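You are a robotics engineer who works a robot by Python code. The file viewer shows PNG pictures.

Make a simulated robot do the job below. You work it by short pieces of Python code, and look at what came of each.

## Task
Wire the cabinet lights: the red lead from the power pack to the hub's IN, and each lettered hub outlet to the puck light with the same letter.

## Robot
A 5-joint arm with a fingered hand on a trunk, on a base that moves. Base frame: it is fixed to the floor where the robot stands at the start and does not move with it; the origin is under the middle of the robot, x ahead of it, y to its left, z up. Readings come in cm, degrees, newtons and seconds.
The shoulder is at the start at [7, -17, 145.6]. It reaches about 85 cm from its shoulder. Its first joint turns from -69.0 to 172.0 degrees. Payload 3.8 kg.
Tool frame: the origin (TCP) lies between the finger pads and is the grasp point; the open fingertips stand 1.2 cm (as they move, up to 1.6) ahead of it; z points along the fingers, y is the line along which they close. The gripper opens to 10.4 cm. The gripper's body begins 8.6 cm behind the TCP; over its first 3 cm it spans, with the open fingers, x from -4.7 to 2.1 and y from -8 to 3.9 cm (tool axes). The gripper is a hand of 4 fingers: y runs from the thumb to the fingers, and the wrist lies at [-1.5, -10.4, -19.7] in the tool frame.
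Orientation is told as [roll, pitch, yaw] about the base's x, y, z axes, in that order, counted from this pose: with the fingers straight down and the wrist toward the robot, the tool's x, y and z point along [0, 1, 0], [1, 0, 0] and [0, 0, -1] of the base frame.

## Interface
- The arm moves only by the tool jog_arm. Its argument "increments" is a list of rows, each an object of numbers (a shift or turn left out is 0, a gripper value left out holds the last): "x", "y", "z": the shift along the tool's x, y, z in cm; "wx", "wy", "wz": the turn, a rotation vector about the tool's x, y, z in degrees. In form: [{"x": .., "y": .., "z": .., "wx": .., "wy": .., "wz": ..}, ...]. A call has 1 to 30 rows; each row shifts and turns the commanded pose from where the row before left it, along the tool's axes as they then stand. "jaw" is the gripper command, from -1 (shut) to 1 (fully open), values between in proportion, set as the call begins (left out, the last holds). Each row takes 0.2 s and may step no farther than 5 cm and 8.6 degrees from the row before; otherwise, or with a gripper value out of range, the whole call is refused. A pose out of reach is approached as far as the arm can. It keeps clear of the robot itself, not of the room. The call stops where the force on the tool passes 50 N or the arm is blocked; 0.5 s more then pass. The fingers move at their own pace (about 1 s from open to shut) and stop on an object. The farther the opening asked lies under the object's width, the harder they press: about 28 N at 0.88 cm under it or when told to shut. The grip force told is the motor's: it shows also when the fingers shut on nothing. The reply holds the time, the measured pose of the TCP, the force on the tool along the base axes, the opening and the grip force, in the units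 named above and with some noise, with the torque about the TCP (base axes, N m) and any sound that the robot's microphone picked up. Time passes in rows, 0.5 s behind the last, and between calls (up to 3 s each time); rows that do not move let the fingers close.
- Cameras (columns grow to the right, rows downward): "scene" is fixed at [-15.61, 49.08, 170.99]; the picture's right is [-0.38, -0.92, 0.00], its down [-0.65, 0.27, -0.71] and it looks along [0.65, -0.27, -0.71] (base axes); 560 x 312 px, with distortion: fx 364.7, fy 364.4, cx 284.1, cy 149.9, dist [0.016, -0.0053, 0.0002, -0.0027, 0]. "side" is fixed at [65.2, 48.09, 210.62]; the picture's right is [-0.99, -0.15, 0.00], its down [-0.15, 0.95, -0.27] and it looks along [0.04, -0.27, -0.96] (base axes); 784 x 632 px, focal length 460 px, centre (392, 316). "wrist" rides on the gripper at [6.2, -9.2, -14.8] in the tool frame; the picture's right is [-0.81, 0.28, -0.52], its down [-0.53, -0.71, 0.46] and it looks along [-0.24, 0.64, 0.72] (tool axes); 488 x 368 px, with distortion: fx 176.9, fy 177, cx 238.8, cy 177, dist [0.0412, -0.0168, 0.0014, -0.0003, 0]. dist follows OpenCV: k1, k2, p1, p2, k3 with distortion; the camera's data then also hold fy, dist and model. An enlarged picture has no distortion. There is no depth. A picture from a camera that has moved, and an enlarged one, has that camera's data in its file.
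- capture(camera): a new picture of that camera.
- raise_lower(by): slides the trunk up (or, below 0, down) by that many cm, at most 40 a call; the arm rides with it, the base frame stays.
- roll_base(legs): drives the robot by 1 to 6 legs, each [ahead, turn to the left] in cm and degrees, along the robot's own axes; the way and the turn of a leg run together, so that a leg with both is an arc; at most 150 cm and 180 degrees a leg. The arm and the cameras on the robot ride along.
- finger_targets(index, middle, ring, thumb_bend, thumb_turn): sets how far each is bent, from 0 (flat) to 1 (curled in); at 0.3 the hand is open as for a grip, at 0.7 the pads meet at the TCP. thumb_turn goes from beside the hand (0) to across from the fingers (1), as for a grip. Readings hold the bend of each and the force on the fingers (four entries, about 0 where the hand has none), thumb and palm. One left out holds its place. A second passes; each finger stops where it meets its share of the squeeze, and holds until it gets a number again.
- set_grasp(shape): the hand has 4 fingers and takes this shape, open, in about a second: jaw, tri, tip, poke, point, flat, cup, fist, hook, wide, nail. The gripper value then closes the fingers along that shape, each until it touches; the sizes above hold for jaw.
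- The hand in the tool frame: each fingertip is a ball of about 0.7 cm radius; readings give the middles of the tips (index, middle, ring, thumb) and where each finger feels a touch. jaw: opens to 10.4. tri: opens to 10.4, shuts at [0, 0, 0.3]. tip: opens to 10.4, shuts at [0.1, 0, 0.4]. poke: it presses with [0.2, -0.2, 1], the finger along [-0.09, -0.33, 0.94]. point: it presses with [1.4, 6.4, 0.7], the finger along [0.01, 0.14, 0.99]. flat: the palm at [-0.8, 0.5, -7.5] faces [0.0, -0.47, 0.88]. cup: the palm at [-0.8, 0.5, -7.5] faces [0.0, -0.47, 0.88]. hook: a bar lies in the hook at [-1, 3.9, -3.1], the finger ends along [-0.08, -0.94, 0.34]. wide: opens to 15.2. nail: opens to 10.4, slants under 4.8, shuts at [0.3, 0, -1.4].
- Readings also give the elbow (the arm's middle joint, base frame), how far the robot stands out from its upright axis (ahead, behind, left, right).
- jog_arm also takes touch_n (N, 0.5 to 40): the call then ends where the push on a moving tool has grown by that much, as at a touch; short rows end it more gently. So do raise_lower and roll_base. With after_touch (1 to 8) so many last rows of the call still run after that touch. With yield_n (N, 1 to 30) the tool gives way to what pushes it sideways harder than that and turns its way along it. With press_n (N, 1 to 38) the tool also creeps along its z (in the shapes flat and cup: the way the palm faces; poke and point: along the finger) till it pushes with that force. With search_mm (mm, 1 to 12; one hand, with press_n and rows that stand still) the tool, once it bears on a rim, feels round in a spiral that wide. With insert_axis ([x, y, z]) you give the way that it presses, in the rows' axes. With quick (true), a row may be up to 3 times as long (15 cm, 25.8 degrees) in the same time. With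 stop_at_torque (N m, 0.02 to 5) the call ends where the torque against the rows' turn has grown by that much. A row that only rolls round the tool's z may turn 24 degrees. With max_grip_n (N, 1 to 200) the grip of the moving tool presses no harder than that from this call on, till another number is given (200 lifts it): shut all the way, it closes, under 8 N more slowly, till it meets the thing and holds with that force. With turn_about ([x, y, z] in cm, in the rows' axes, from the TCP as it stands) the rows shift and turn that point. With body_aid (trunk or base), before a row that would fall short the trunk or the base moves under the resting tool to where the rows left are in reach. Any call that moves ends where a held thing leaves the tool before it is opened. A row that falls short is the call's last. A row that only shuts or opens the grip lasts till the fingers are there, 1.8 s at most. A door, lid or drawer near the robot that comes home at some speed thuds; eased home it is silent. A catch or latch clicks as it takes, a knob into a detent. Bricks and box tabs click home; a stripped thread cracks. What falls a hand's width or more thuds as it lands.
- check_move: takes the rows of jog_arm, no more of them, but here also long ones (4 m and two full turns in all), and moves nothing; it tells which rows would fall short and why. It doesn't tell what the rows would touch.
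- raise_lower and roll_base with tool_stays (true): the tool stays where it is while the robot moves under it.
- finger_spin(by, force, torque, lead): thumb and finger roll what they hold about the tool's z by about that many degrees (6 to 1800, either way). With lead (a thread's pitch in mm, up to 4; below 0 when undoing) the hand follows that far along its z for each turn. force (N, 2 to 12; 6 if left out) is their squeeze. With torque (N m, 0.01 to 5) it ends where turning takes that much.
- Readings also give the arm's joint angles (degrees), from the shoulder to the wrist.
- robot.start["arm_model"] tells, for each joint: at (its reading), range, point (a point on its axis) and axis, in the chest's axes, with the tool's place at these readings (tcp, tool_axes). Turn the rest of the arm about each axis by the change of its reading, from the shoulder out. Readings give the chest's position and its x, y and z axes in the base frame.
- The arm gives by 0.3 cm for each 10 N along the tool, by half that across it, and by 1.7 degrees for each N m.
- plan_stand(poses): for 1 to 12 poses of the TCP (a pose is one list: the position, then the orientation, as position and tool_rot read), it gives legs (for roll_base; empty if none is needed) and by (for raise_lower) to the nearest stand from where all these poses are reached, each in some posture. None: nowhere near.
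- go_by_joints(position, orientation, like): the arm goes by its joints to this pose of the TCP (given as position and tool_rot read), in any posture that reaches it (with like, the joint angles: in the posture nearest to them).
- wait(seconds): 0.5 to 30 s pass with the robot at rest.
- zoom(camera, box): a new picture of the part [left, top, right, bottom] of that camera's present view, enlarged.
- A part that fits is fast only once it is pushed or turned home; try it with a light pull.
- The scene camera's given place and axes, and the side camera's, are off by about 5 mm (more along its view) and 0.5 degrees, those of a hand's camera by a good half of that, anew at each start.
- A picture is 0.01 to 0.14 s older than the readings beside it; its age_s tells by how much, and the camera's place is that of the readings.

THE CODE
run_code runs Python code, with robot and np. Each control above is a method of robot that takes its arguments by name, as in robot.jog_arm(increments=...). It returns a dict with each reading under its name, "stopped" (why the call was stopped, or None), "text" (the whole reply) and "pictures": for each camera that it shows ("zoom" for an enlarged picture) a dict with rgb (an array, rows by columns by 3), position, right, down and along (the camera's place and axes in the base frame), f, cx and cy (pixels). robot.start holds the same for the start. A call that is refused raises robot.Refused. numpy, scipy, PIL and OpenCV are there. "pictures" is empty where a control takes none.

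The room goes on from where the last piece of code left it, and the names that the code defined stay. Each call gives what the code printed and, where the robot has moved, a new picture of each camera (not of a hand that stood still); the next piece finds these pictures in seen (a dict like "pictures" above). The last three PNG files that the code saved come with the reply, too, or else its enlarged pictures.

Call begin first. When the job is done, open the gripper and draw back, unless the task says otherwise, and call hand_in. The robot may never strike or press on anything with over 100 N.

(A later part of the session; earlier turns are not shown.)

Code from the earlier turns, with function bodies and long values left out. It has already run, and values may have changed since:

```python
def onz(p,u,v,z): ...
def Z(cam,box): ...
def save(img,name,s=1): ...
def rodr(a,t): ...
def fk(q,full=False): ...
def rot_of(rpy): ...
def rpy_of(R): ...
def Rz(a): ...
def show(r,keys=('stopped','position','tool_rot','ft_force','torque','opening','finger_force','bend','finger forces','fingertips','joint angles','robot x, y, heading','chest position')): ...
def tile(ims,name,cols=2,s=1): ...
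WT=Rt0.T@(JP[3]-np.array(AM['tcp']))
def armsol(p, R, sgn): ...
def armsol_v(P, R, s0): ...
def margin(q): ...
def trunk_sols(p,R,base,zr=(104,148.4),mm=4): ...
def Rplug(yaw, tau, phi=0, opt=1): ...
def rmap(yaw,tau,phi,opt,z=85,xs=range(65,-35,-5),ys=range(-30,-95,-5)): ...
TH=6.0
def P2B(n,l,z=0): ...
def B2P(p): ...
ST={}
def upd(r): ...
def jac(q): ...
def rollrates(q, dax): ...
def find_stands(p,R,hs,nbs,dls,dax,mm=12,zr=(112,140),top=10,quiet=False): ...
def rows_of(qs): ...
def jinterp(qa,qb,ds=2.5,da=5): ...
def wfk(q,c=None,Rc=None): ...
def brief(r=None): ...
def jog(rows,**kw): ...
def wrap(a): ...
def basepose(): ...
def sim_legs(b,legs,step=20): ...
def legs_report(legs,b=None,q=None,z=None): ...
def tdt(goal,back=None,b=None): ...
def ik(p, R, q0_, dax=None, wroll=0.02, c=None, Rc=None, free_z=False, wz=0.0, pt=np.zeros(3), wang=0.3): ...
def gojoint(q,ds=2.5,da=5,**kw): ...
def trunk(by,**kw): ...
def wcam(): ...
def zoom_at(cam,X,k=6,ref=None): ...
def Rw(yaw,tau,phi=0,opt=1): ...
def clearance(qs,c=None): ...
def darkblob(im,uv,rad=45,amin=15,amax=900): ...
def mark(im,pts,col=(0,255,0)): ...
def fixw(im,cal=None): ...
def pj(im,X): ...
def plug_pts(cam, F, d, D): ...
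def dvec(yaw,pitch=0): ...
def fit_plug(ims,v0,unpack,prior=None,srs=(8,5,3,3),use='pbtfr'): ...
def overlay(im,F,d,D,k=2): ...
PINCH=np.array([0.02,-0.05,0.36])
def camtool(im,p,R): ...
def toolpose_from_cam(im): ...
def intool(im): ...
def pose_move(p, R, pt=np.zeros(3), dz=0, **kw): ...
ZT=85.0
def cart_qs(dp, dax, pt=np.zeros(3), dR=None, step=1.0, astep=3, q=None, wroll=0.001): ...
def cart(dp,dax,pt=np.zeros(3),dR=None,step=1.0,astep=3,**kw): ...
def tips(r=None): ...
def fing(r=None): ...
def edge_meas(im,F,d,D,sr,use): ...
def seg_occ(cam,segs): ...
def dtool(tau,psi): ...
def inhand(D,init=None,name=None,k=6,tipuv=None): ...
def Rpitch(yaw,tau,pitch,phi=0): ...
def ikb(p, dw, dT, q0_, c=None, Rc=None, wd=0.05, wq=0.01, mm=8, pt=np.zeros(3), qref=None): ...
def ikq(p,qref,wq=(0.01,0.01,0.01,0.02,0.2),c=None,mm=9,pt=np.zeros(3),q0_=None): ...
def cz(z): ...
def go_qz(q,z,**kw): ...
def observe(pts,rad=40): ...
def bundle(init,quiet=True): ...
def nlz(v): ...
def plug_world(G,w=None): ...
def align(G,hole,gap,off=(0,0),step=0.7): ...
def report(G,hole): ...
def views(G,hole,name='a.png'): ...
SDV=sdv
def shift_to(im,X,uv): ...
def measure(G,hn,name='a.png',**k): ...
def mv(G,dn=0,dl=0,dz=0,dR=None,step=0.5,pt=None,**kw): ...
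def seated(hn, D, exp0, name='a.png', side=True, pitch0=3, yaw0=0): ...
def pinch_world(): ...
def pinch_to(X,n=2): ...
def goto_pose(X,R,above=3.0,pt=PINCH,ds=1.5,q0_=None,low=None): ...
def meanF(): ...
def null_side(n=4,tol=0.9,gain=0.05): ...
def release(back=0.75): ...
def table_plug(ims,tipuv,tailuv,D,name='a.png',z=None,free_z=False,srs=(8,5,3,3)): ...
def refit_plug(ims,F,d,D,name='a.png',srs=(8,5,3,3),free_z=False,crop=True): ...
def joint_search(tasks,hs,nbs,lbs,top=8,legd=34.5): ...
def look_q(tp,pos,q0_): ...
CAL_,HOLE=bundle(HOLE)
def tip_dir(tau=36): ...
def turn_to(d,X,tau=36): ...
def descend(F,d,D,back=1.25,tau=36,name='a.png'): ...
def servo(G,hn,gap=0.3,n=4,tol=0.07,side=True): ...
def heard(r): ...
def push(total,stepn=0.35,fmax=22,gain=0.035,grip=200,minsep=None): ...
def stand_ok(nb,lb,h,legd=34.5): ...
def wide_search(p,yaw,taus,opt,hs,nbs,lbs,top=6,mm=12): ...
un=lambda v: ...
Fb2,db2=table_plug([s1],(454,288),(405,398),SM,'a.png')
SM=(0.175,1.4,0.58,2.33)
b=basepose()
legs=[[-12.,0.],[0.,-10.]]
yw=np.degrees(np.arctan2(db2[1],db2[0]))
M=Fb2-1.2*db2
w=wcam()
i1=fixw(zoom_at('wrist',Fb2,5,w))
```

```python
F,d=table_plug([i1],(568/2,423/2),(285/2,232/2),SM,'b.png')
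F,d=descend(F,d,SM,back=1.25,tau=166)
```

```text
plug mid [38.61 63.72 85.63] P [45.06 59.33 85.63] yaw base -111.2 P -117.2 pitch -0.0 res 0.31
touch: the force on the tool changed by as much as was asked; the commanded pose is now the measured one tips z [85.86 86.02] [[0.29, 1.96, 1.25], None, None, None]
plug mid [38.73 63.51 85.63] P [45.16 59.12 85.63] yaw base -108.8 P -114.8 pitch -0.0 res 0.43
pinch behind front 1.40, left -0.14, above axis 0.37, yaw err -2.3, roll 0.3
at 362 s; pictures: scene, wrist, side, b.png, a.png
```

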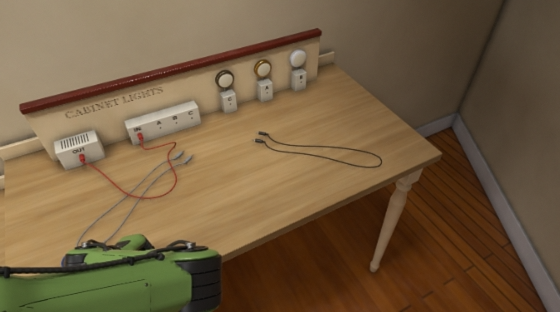

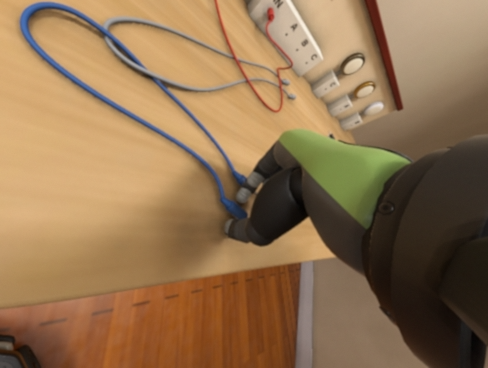

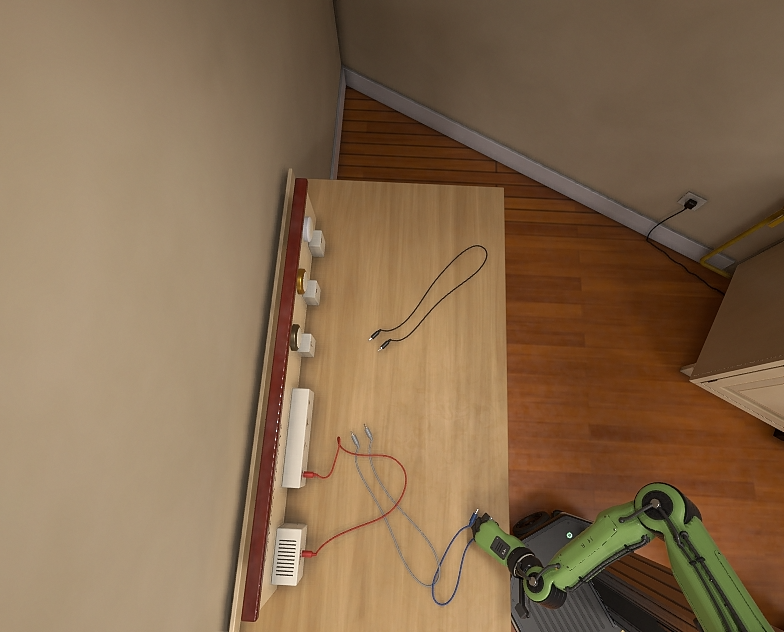

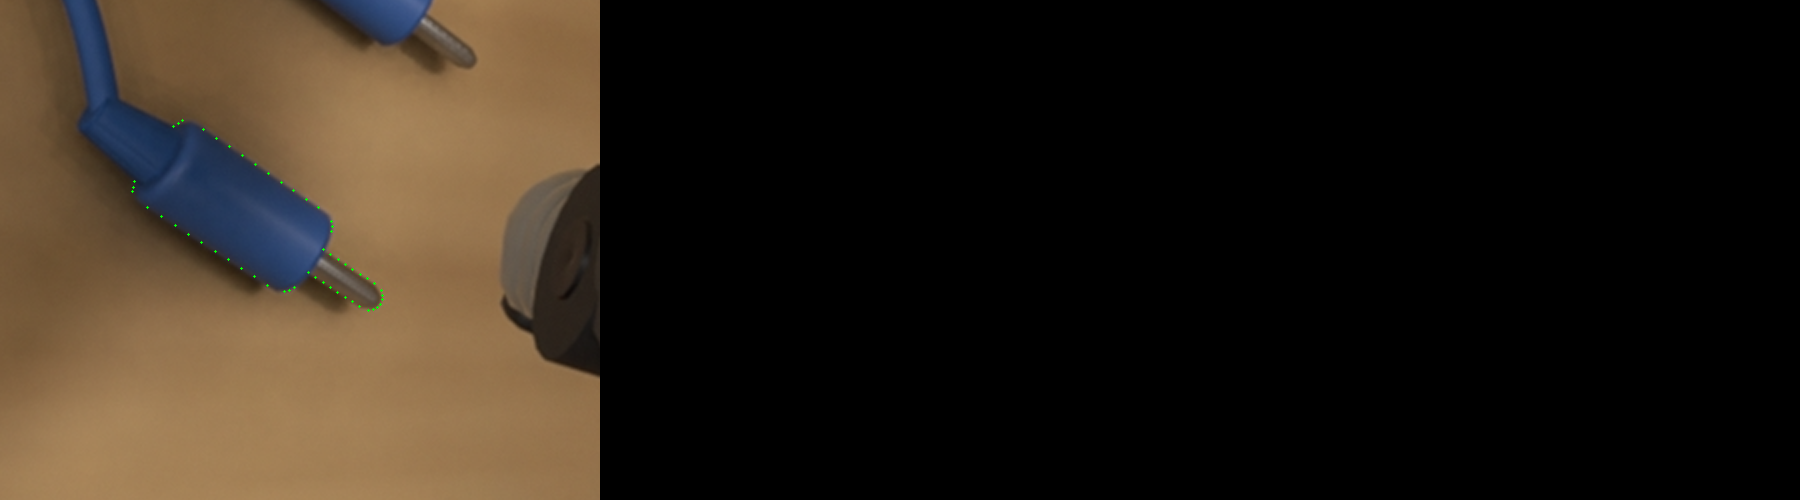

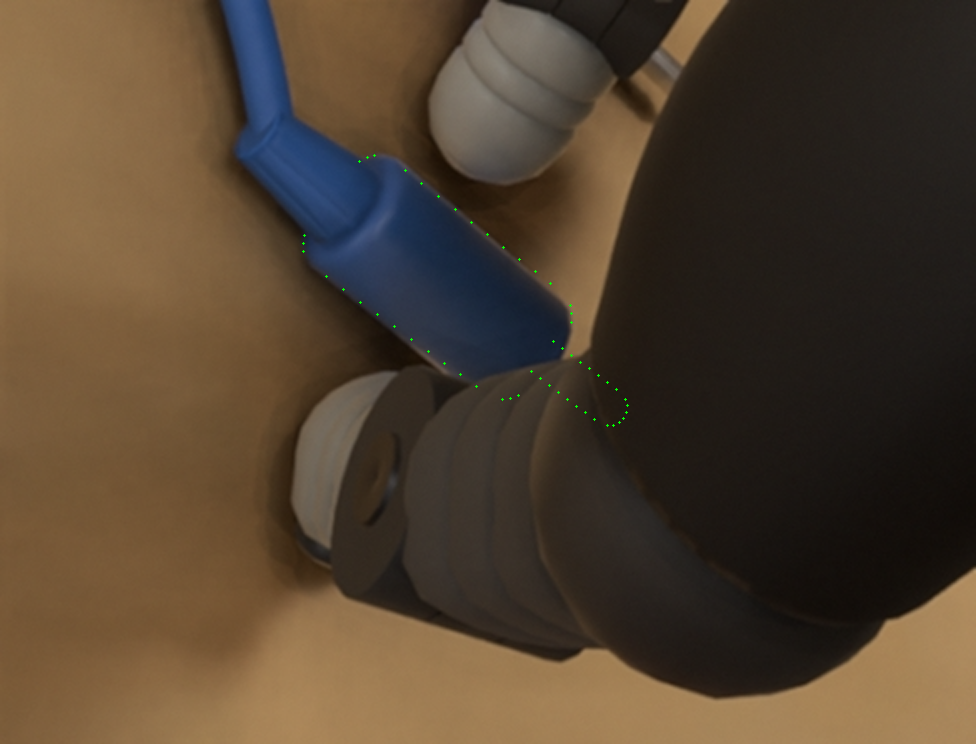

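```python
def grab(d,press=0.15,grip=14,lift=3.3,dl=0):
    r=cart([0,0,-press]+dl*np.cross([0,0,1],d),d,pt=PINCH);f=meanF();print(f)
    if f[0][2]<1.2: cart([0,0,-0.12],d,pt=PINCH);print(meanF())
    r=jog([{}]*7,jaw=-1,max_grip_n=grip);brief();fing();print(tips())
    r=trunk(lift);brief();fing();return r
r=grab(d,dl=0.08)
save(zoom_at('wrist',ST['p'],6),'a.png',1.5)
```

```text
(array([ 0.11, -0.3 ,  5.58]), array([-0.09, -0.11,  0.01]))
stop: None | P [45.07 59.3  86.37] | q [-35.4  48.4 108.6 -73.3  81.3] | F [1.2, -1.3, 9.6] T [-0.05, -0.06, -0.04] | open 0.16 grip 14.7 | base [  0.02  89.   138.63] 30.0
   grip 14.7 open 0.16 ff [21.4, 0.0, 0.0, 0.1, 14.1, 0.0] tips [0.14, 0.73, 0.46] [-0.06, -1.21, 0.35] touch [[0.18, 0.6, 0.73], None, None, [-0.05, -0.71, 0.5]]
[[39.31 63.45 85.89]
 [37.44 63.99 86.05]]
stop: None | P [45.13 59.43 89.41] | q [-35.2  48.  108.2 -73.1  81. ] | F [0.4, -0.3, -0.3] T [-0.02, -0.01, -0.03] | open 0.07 grip 6.4 | base [  0.27  88.94 141.97] 30.0
   grip 6.4 open 0.07 ff [6.5, 0.0, 0.0, 0.1, 6.9, 0.0] tips [0.06, 0.82, 0.57] [0.3, -1.2, 0.3] touch [[0.2, 0.39, 0.71], None, None, [0.17, -0.77, 0.59]]
at 367 s; pictures: scene, wrist, side, a.png
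```

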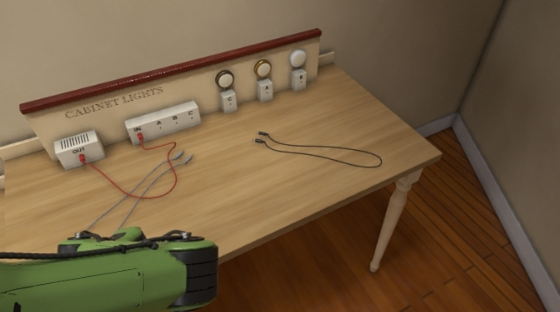

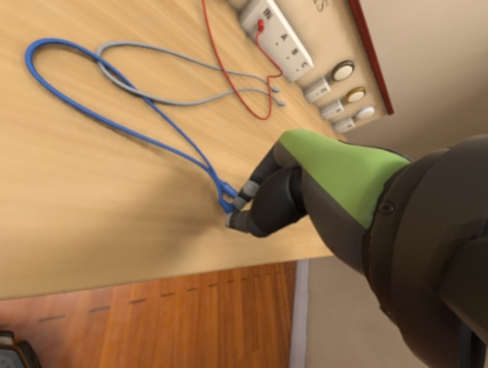

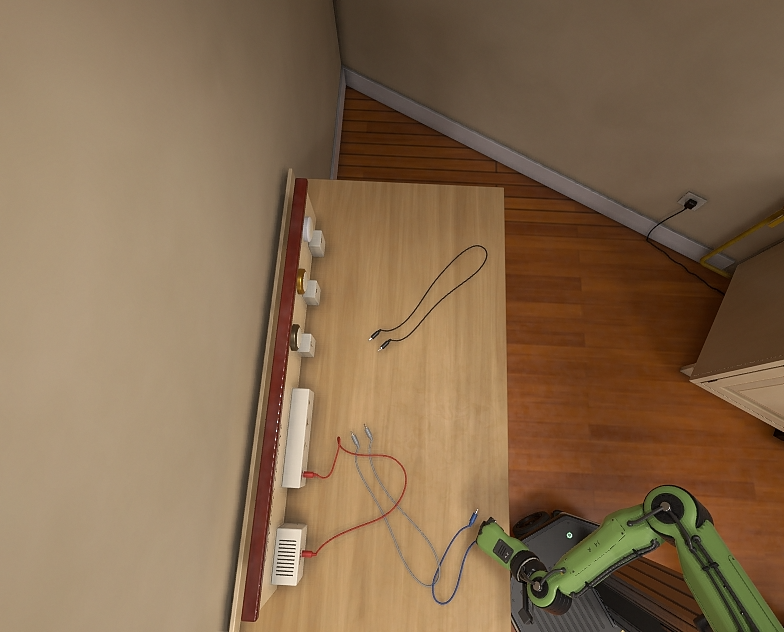

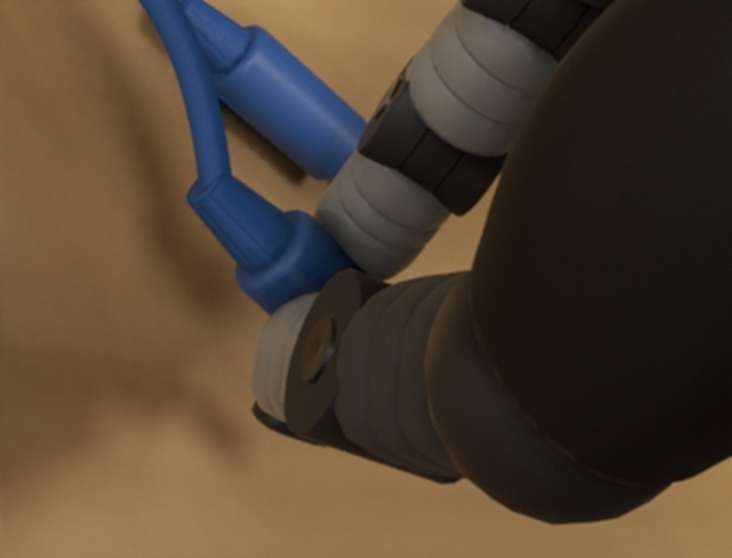

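```python
dT=dtool(166,0);c2=cz(148)
qp=ST['q'];lift=[]
for pos,pitch in [((50,64,108),5),((56,69,120),15),((60,70,133),25),((62,69,146),35)]:
    q=ikb(P2B(*pos),dvec(TH-100,pitch),dT,qp,c=c2,mm=10,wd=0.01,wq=0.02);pp,RR=wfk(q,c2);print(q.round(0),B2P(pp),'plug dir',B2P(RR@dT),'wrist',B2P(RR@WT),clearance(jinterp(qp,q),c2));qp=q;lift.append(q)
for st in [(14,-6,90),(10,0,85),(6,4,80),(14,4,80)]:
  for yaw in (0,-20):
    for z,q,E in trunk_sols([70,22,86.4],Rplug(yaw,14,0,2),st,zr=(108,146),mm=8): print(st,yaw,round(z,1),q.round(0),E.round(0))
```

```text
[-35.  63. 128. -87.  78.] [ 50.02  64.   107.97] plug dir [-0.23 -0.97  0.09] wrist [-11.68   7.9   17.38] [ 54.54  91.47 114.93]
[ -10.   58.  134. -105.   65.] [ 56.22  68.93 119.84] plug dir [-0.3  -0.95  0.04] wrist [-14.15   8.5   15.11] [ 59.72 103.85 125.32]
[   9.   59.  134. -105.   16.] [ 61.68  69.7  132.44] plug dir [ 0.08 -0.85  0.52] wrist [-16.96   9.2   11.34] [ 64.93 116.04 129.92]
[  27.   62.  134. -105.   -6.] [ 63.77  68.66 145.92] plug dir [ 0.06 -0.7   0.71] wrist [-19.06   9.75   6.5 ] [ 66.78 127.64 131.06]
(14, -6, 90) 0 138.3 [-48.  69.  87.  -9.  60.] [ 63.  -6. 128.]
(14, -6, 90) -20 136.9 [-49.  71.  95. -30.  78.] [ 63.  -5. 128.]
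(10, 0, 85) 0 138.3 [-48.  70.  81.   0.  57.] [ 59.  -4. 128.]
(10, 0, 85) -20 138.3 [-47.  68.  88. -20.  71.] [ 58.  -4. 128.]
(6, 4, 80) 0 135.9 [-50.  75.  78.   7.  59.] [ 55.  -2. 128.]
(6, 4, 80) -20 136.3 [-49.  74.  85. -13.  73.] [ 55.  -3. 128.]
(14, 4, 80) 0 139.1 [-49.  67.  90.  -6.  50.] [ 61.  -5. 128.]
(14, 4, 80) -20 140.0 [-44.  61.  95. -25.  59.] [ 59.  -7. 126.]
at 367 s; pictures: none, as the robot has not moved
```

```python
r=trunk(148-ST['c'][2]);ims=[]
for q in lift:
    r=gojoint(q,ds=2.0,da=5);brief();ims.append(Z('scene',[0,150,230,312]))
    if r['stopped']: break
fing();tile(ims,'a.png',2,1.3)
```

```text
stop: None | P [ 49.74  64.06 107.81] | q [-35.4  63.3 128.1 -87.   79.3] | F [0.3, 0.3, 0.3] T [-0.04, 0.0, -0.01] | open 0.04 grip 6.0 | base [  0.2   88.97 147.85] 30.0
stop: None | P [ 56.22  68.95 119.72] | q [ -10.2   58.3  133.8 -105.    65.4] | F [0.2, 0.3, -0.1] T [0.0, 0.0, 0.02] | open 0.05 grip 6.9 | base [  0.18  88.93 147.86] 30.0
stop: stopped in row 3: the held thing left the tool; the commanded pose is now the measured one | P [ 56.59  69.04 120.62] | q [  -9.    58.8  134.1 -104.8   61.6] | F [0.1, -0.9, 0.1] T [0.01, -0.03, -0.03] | open 0.02 grip 8.6 | base [  0.14  89.02 147.94] 30.0
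   grip 8.6 open 0.02 ff [0.1, 0.0, 0.0, 0.0, 0.0, 0.0] tips [0.22, 0.27, 0.4] [0.01, -0.76, 0.17] touch None
at 374 s; pictures: scene, wrist, side, a.png
```

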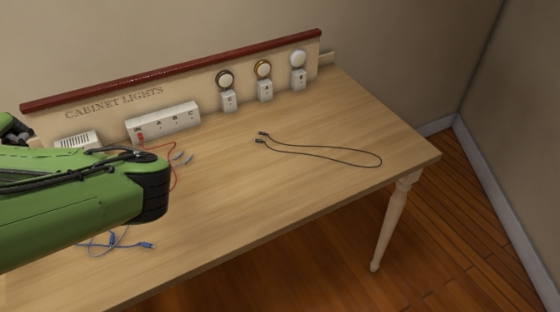

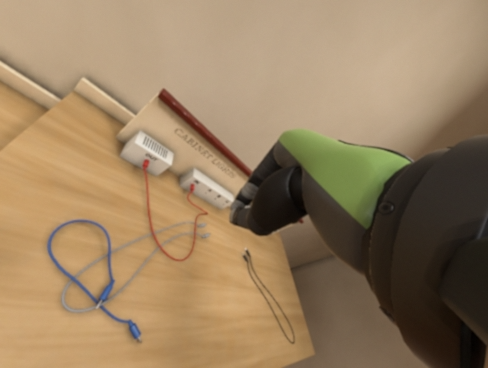

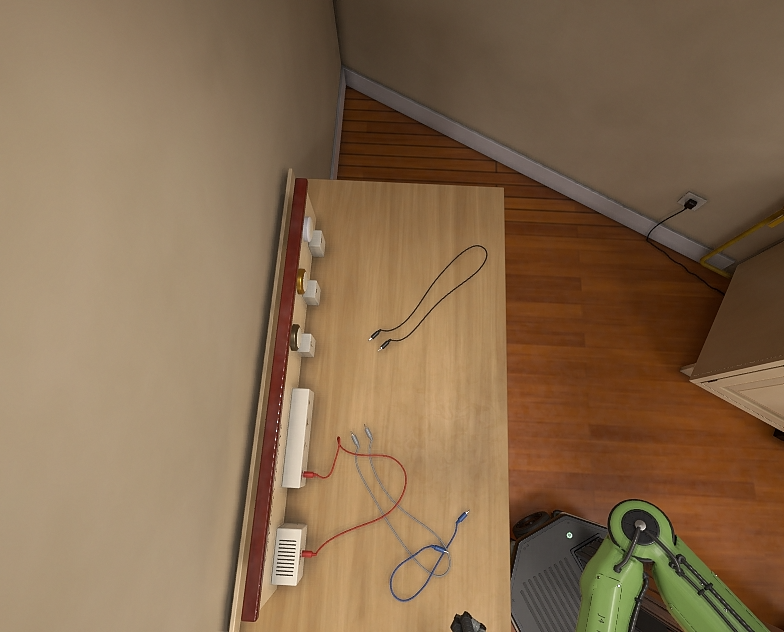

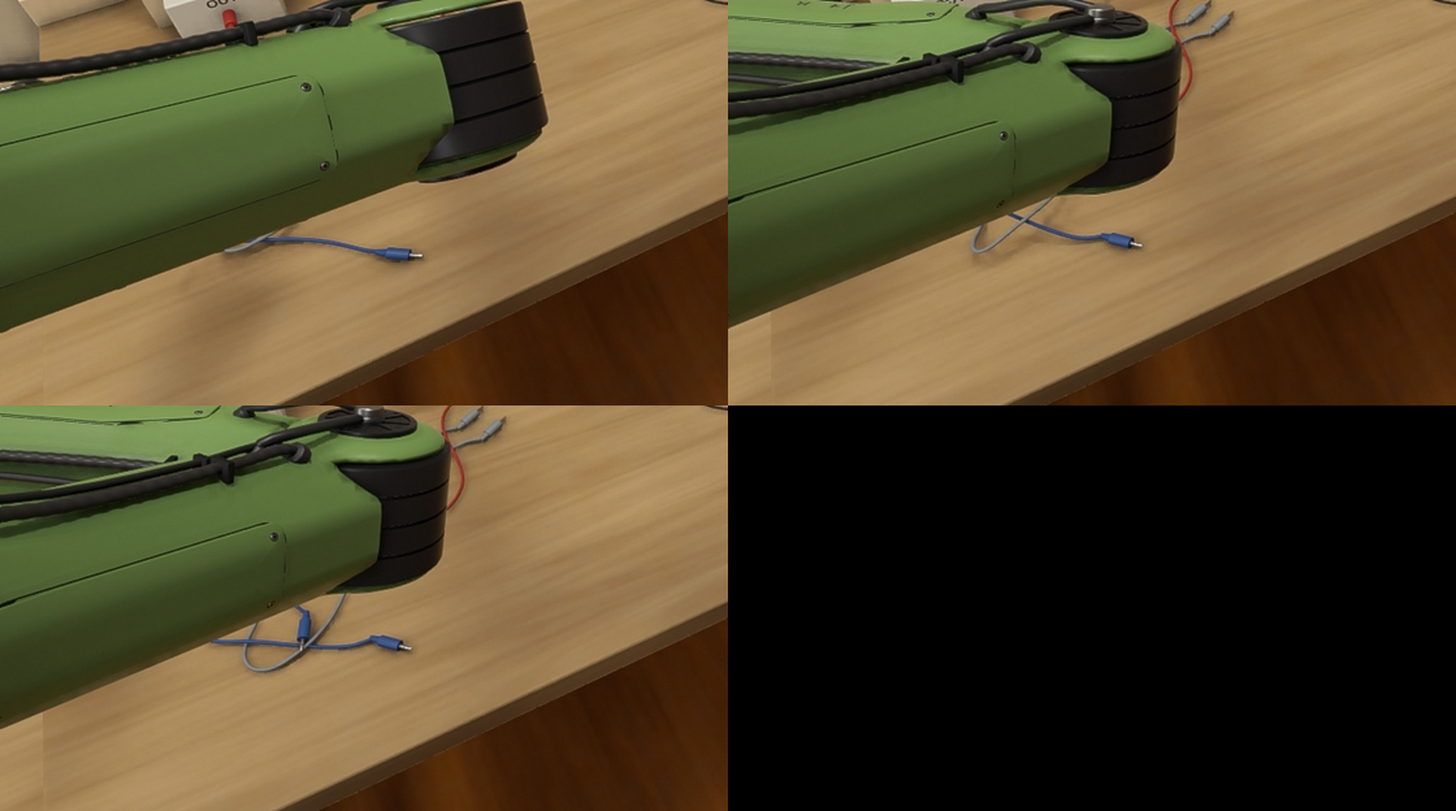

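```python
print(ST['r']['text'])
s1=zoom_at('side',P2B(57,66,85.5),6,SDV);save(s1,'a.png',1.4)
r=upd(robot.set_grasp(shape='nail'));r=jog([{}]*5,jaw=-0.6);fing()
w=wcam();save(zoom_at('wrist',ST['p']+ST['R']@[0,0,-1.4],6,w),'b.png',2)
```

```text
t: 374.0
position: [49.06, 74.58, 120.62]
tool_rot: [-18.7, -18.8, -7.8]
ft_force: [0.1, -0.9, 0.1]
torque: [0.01, -0.03, -0.03]
opening: 0.02
finger_force: 8.6
shape: tip
bend: [0.7, 1.0, 1.0, 0.69, 1.0]
finger forces: [0.1, 0.0, 0.0, 0.0, 0.0, 0.0]
fingertips: [[0.22, 0.27, 0.4], [-0.8, -0.24, -5.83], [-2.53, -0.52, -6.48], [0.01, -0.76, 0.17]]
joint angles: [-9.0, 58.8, 0.0, 134.1, 0.0, -104.8, 61.6]
elbow: [23.71, 55.75, 130.24]
joints allow a turn about the tool's z of: [0.0, 0.0]
trunk travel left (down, up): [-93.1, 0.9]
robot x, y, heading: [-9.03, 88.43, 36.1]
stands out: [43.1, 27.2, 30.9, 54.1]
chest position: [-9.17, 88.55, 147.94]
chest axes: [[0.809, 0.5878, 0.0007], [-0.5878, 0.809, 0.0005], [-0.0003, -0.0008, 1.0]]
heard: thud
stopped in row 3: the held thing left the tool; the commanded pose is now the measured one
   grip 0.1 open 2.08 ff [0.0, 0.1, 0.0, 0.0, 0.0, 0.0] tips [0.33, 1.74, -1.36] [0.23, -1.8, -1.54] touch None
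at 378 s; pictures: scene, wrist, side, a.png, b.png
```

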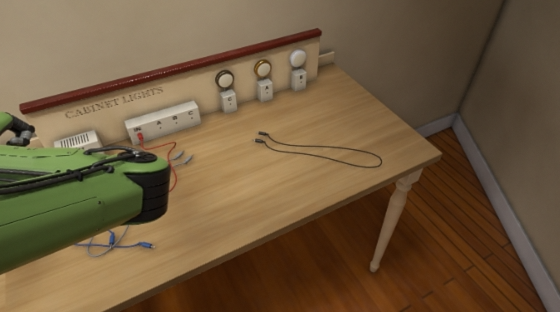

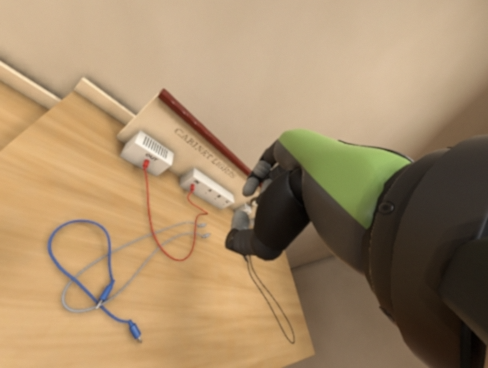

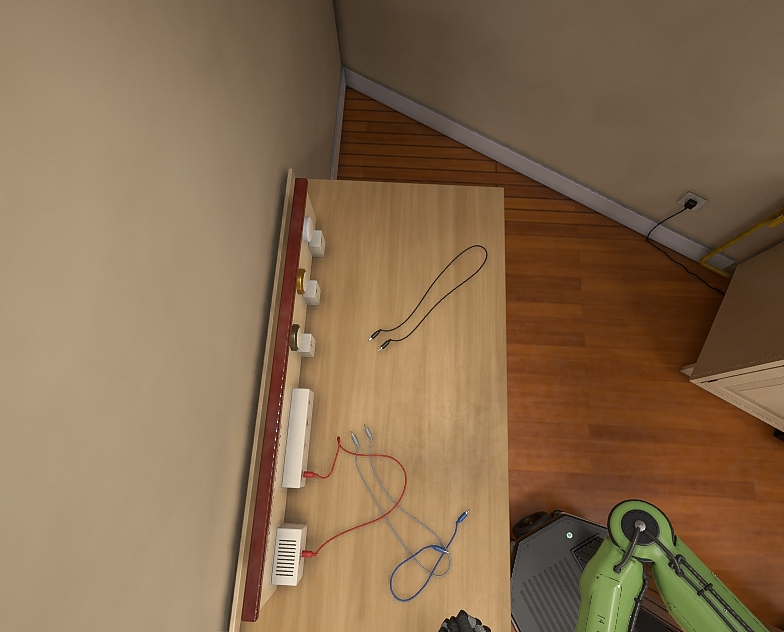

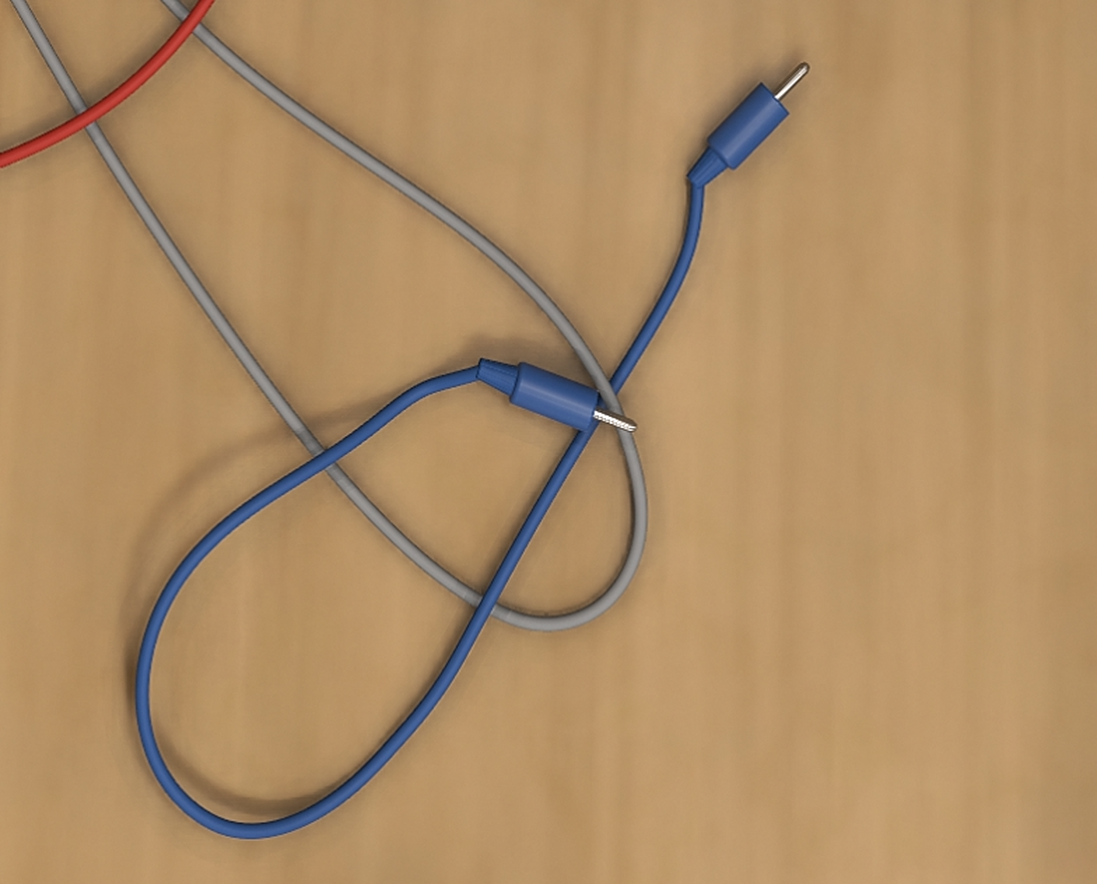

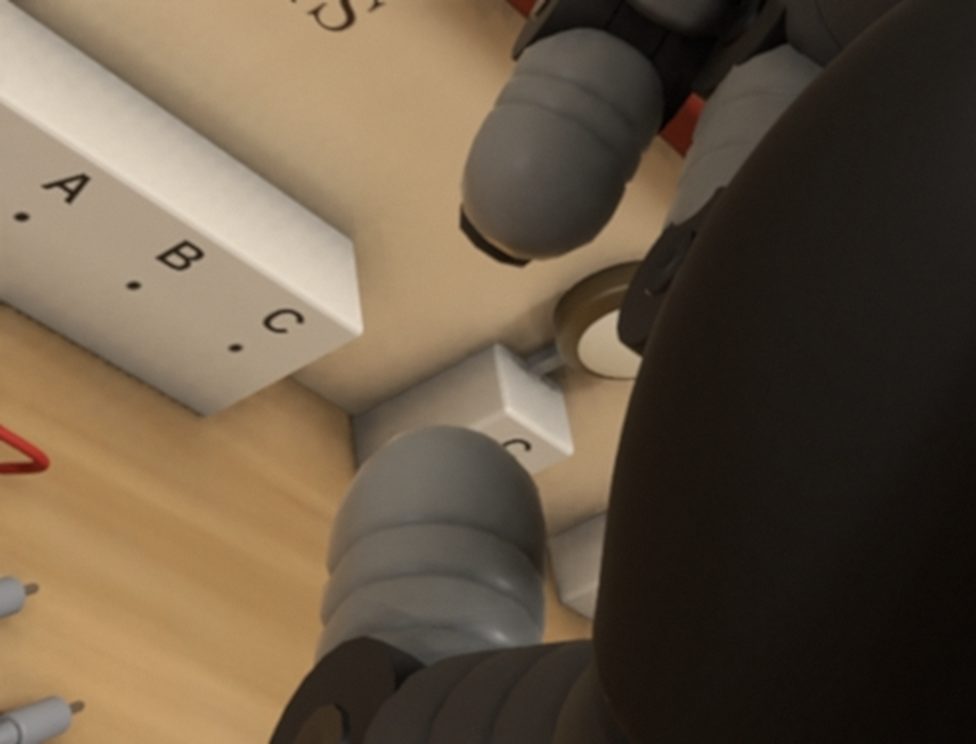

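```python
PINCH_T=PINCH.copy();PINCH_N=np.array([0.3,-0.03,-1.43])
A=onz(s1,636/1.4,428/1.4,86.0);B=onz(s1,478/1.4,370/1.4,85.6);d=(A-B)/np.linalg.norm(A-B);F=A-1.4*d
i1=fixw(zoom_at('wrist',F,6));
F,d=refit_plug([s1,i1],F,d,SM,'a.png',srs=(8,5,3,3),free_z=True)
Fb2,db2=F,d;M=B2P(F-1.25*d);yw=np.degrees(np.arctan2(d[1],d[0]))-TH
R=Rplug(yw,26);p=np.array([M[0],M[1],85.8])-R@PINCH_N
o=wide_search(p,yw,[26],1,range(70,140,10),range(-20,20,4),range(-10,60,4),top=12)
```

```text
plug mid [50.08 70.36 85.73] P [57.16 64.74 85.73] yaw base 167.7 P 161.7 pitch 5.7 res 0.76
1.8 (26, 110, 16, 22, np.float64(139.4), [-42.0, 57.0, 73.0, 10.0, 101.0], [60.0, 34.0, 124.0])
2.0 (26, 120, 12, 18, np.float64(141.1), [-38.0, 53.0, 47.0, 27.0, 104.0], [52.0, 37.0, 123.0])
2.0 (26, 110, 12, 26, np.float64(141.5), [-42.0, 53.0, 62.0, 21.0, 98.0], [55.0, 37.0, 124.0])
2.0 (26, 120, 12, 14, np.float64(137.7), [-40.0, 59.0, 51.0, 24.0, 110.0], [53.0, 35.0, 122.0])
2.1 (26, 100, 16, 34, np.float64(141.0), [-47.0, 52.0, 81.0, 11.0, 90.0], [60.0, 36.0, 125.0])
2.1 (26, 110, 12, 22, np.float64(138.4), [-43.0, 59.0, 66.0, 17.0, 104.0], [56.0, 35.0, 124.0])
2.1 (26, 110, 16, 18, np.float64(135.8), [-43.0, 64.0, 77.0, 7.0, 109.0], [61.0, 33.0, 123.0])
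2.2 (26, 120, 12, 10, np.float64(133.8), [-42.0, 66.0, 54.0, 22.0, 117.0], [53.0, 34.0, 121.0])
2.2 (26, 100, 16, 30, np.float64(138.1), [-47.0, 58.0, 86.0, 6.0, 96.0], [62.0, 34.0, 124.0])
2.4 (26, 110, 8, 26, np.float64(139.6), [-42.0, 56.0, 55.0, 28.0, 101.0], [52.0, 38.0, 124.0])
2.4 (26, 100, 12, 34, np.float64(140.3), [-47.0, 55.0, 74.0, 17.0, 93.0], [57.0, 37.0, 125.0])
2.4 (26, 110, 12, 18, np.float64(135.0), [-44.0, 66.0, 69.0, 15.0, 110.0], [57.0, 34.0, 123.0])
372
at 378 s; pictures: a.png
```

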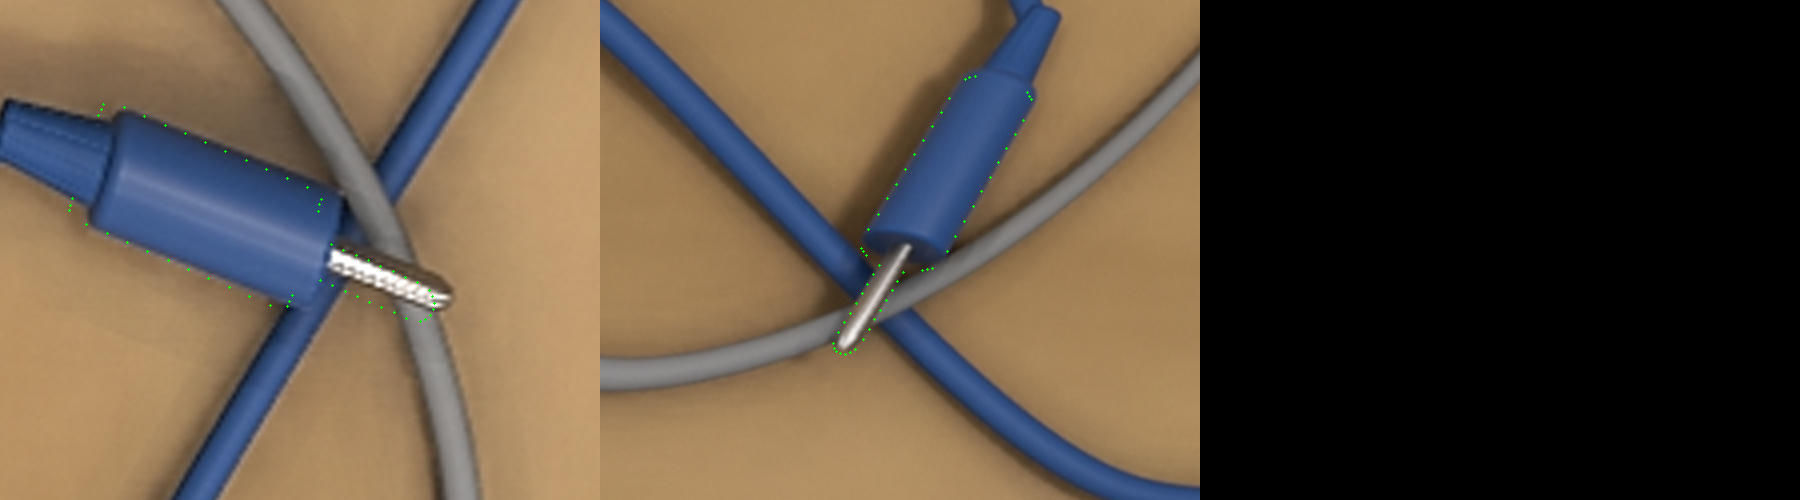

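```python
s2=zoom_at('side',P2B(74.5,12.5,85.5),6,SDV)
def guess_plug(im,midP,yawP,D,name=None,srs=(10,6,4,3)):
    d=dvec(yawP+TH);F=P2B(midP[0],midP[1],ZT+D[2]+0.03)+D[3]/2*d
    return refit_plug([im],F,d,D,name,srs)
Fk2,dk2=guess_plug(s2,(73.2,13.7),48,SM,'a.png');Fk1,dk1=guess_plug(s2,(76.1,10.9),48,SM,'b.png')
def tcp_for(X,R,pt): return np.array(X,float)-R@pt
def task_pick(F,d,tau,opt=1):
    M=B2P(F-1.25*d);yw=np.degrees(np.arctan2(d[1],d[0]))-TH;R=Rplug(yw,tau,0,opt);return (tcp_for([M[0],M[1],85.8],R,PINCH_N),R,25)
def task_ins(hn,tau):
    H=B2P(HOLE[hn]);R=Rplug(-0.6,tau);return (tcp_for([H[0]-1.0,H[1],H[2]],R,PINCH_N),R,42)
_=joint_search([task_pick(Fk2,dk2,26),task_ins('hB',26)],range(30,85,5),range(0,22,2),range(16,66,3))
```

```text
plug mid [71.34 21.63 85.61] P [73.21 14.05 85.61] yaw base 52.5 P 46.5 pitch 0.0 res 0.22
plug mid [74.48 19.24 85.61] P [76.08 11.35 85.61] yaw base 52.7 P 46.7 pitch 0.0 res 0.27
2.17 (35, 16, 61) [(np.float64(139.1), [-33.0, 56.0, 47.0, 4.0, 127.0]), (np.float64(123.1), [20.0, 47.0, 75.0, -93.0, 119.0])]
2.22 (40, 14, 58) [(np.float64(141.8), [-28.0, 52.0, 38.0, 6.0, 125.0]), (np.float64(126.0), [19.0, 47.0, 68.0, -89.0, 123.0])]
2.51 (40, 12, 58) [(np.float64(138.3), [-34.0, 57.0, 47.0, 2.0, 132.0]), (np.float64(121.0), [25.0, 49.0, 67.0, -92.0, 117.0])]
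2.6 (45, 10, 55) [(np.float64(140.4), [-30.0, 54.0, 39.0, 4.0, 131.0]), (np.float64(123.5), [26.0, 50.0, 59.0, -87.0, 121.0])]
2.61 (40, 14, 61) [(np.float64(139.2), [-32.0, 55.0, 37.0, 10.0, 129.0]), (np.float64(130.3), [18.0, 47.0, 59.0, -79.0, 124.0])]
2.69 (40, 12, 61) [(np.float64(136.2), [-37.0, 60.0, 43.0, 7.0, 136.0]), (np.float64(126.6), [23.0, 48.0, 58.0, -81.0, 120.0])]
2.74 (45, 10, 58) [(np.float64(138.1), [-34.0, 56.0, 37.0, 8.0, 135.0]), (np.float64(128.0), [24.0, 49.0, 50.0, -77.0, 122.0])]
2.82 (35, 14, 64) [(np.float64(134.1), [-40.0, 64.0, 48.0, 7.0, 137.0]), (np.float64(124.4), [23.0, 47.0, 66.0, -85.0, 116.0])]
at 378 s; pictures: a.png, b.png
```

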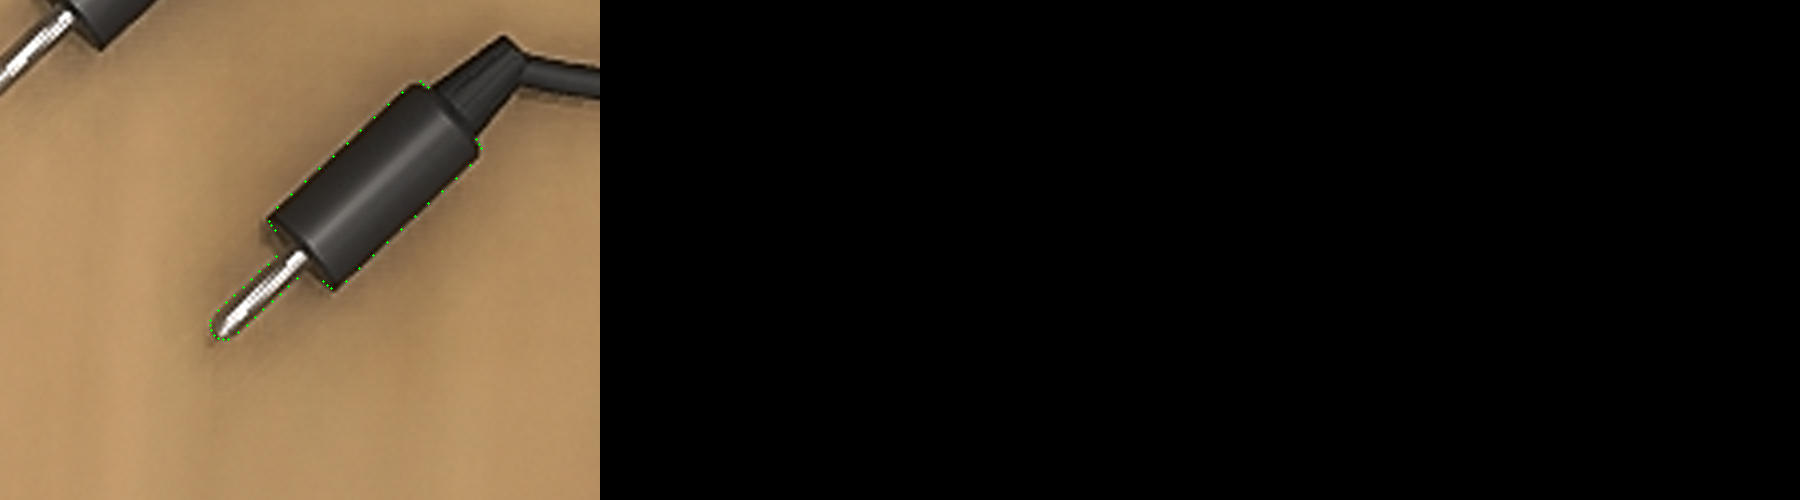

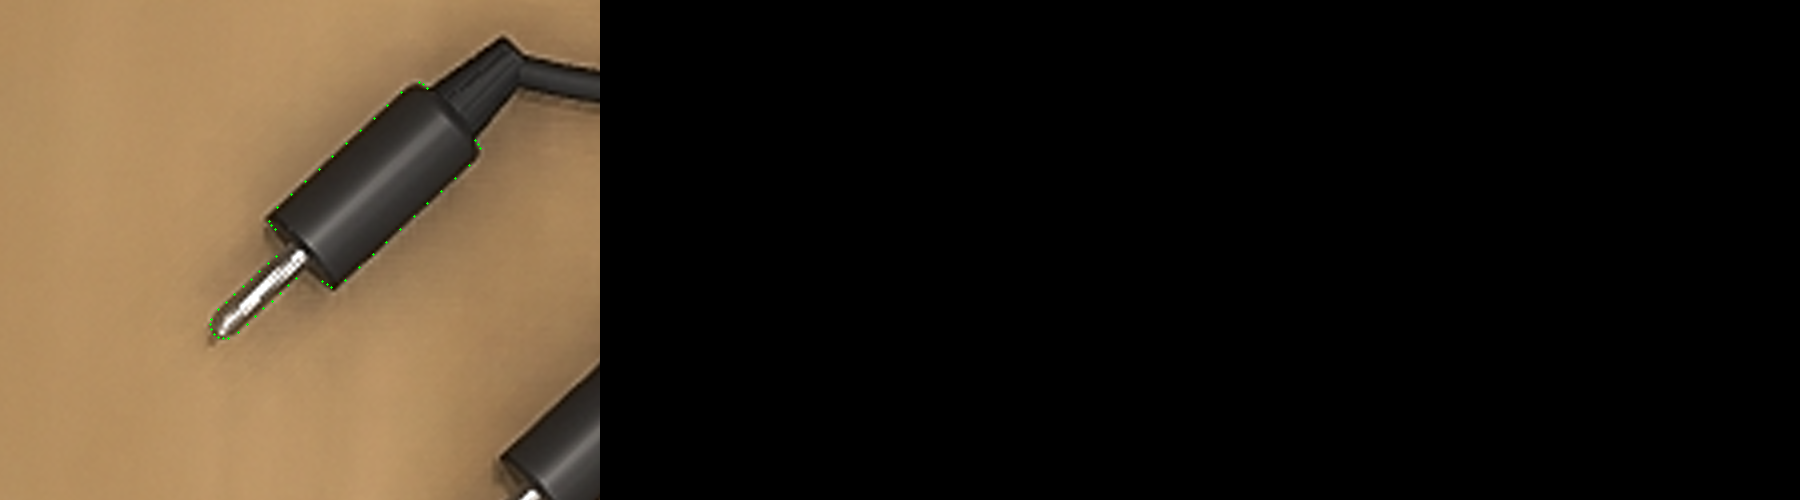

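```python
QT=np.array([-9,56,88,-92,150.])
print(clearance(jinterp(ST['q'],QT)));r=gojoint(QT);brief()
def zigzag(goal,h1,b=None):
    # turn to h1, go straight (either way), turn to goal heading, go straight (either way)
    b=basepose() if b is None else b
    A=np.stack([dvec(h1)[:2],dvec(goal[2])[:2]],1);t=np.linalg.solve(A,np.array(goal[:2])-b[:2])
    return [[0.,float(wrap(h1-b[2]))],[float(t[0]),0.],[0.,float(wrap(goal[2]-h1))],[float(t[1]),0.]]
legs=zigzag((15,58,40),76);print(legs);legs_report(legs)
r=upd(robot.roll_base(legs=legs));brief()
```

```text
[ 68.64 108.06 122.01]
stop: None | P [ 63.65  48.76 109.11] | q [ -8.7  56.   87.6 -91.7 149.9] | F [0.0, 0.0, -0.2] T [0.0, -0.02, 0.0] | open 2.08 grip 0.1 | base [  0.09  89.03 147.83] 30.0
[[0.0, 45.99874405930484], [-56.74784792161934, 0.0], [0.0, -36.0], [37.389532227043446, 0.0]]
end [15. 58. 40.] hand max n 89.5 hand l range 5.0 107.0 n min 57.0 hand z 108.1 column max n 18.8 leg dist 37.6 base n min -14.0
stop: None | P [ 86.68  35.35 109.2 ] | q [ -8.7  56.   87.6 -91.8 149.7] | F [0.0, 1.1, 0.0] T [0.04, 0.0, 0.02] | open 2.08 grip 0.0 | base [ 15.73  60.39 147.91] 42.9
at 392 s; pictures: scene, wrist, side
```

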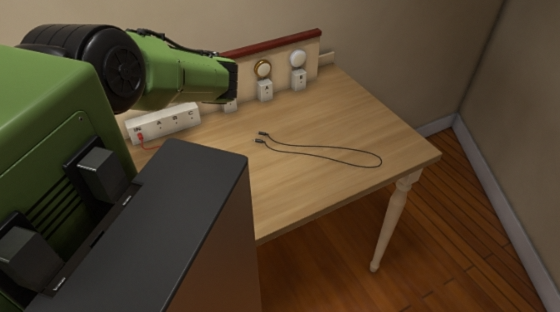

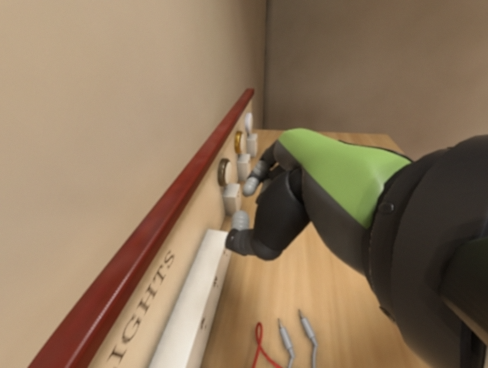

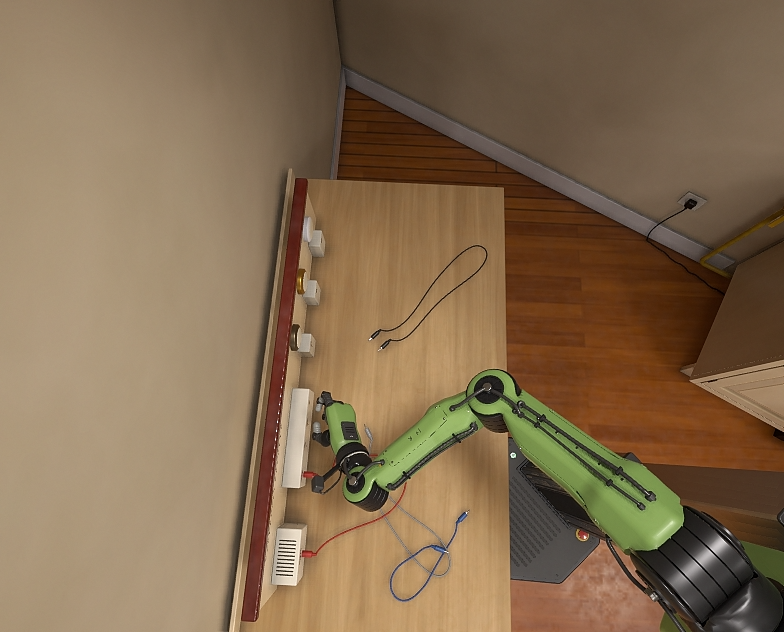

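```python
r=upd(robot.roll_base(legs=[[0,-5.]]));brief()
PINCH[:]=PINCH_N
TAU=26
r=jog([{}]*4,jaw=-0.62,max_grip_n=10);fing()
yw=np.degrees(np.arctan2(dk2[1],dk2[0]));M=Fk2-1.25*dk2;M[2]=85.8
zf=goto_pose(M,Rplug(yw,TAU),above=6,q0_=[-33,56,47,4,127],ds=2)
w=wcam();i1=fixw(zoom_at('wrist',Fk2,5,w));save(overlay(i1,Fk2,dk2,SM),'a.png')
save(zoom_at('side',ST['p'],6,SDV),'b.png')
```

```text
stop: None | P [ 84.44  29.42 109.02] | q [ -8.7  56.   87.6 -91.8 149.7] | F [0.4, 0.8, -0.2] T [0.04, 0.02, -0.02] | open 2.08 grip 0.1 | base [ 15.95  60.65 147.96] 37.9
   grip 0.1 open 2.01 ff [0.1, 0.1, 0.1, 0.0, 0.1, 0.0] tips [0.29, 1.79, -1.32] [0.23, -1.8, -1.54] touch None
plan q [-29.   52.5  37.4   9.4 124.3] trunk 141.1 via 148.0 clearance [ 90.31  90.18 108.29]
stop: None | P [73.35 14.18 90.15] | q [-28.9  52.4  37.4   9.5 124.3] | F [0.1, -0.5, -0.3] T [0.0, 0.01, 0.02] | open 2.0 grip 0.1 | base [ 15.96  60.6  147.09] 37.9
at 399 s; pictures: scene, wrist, side, a.png, b.png
```

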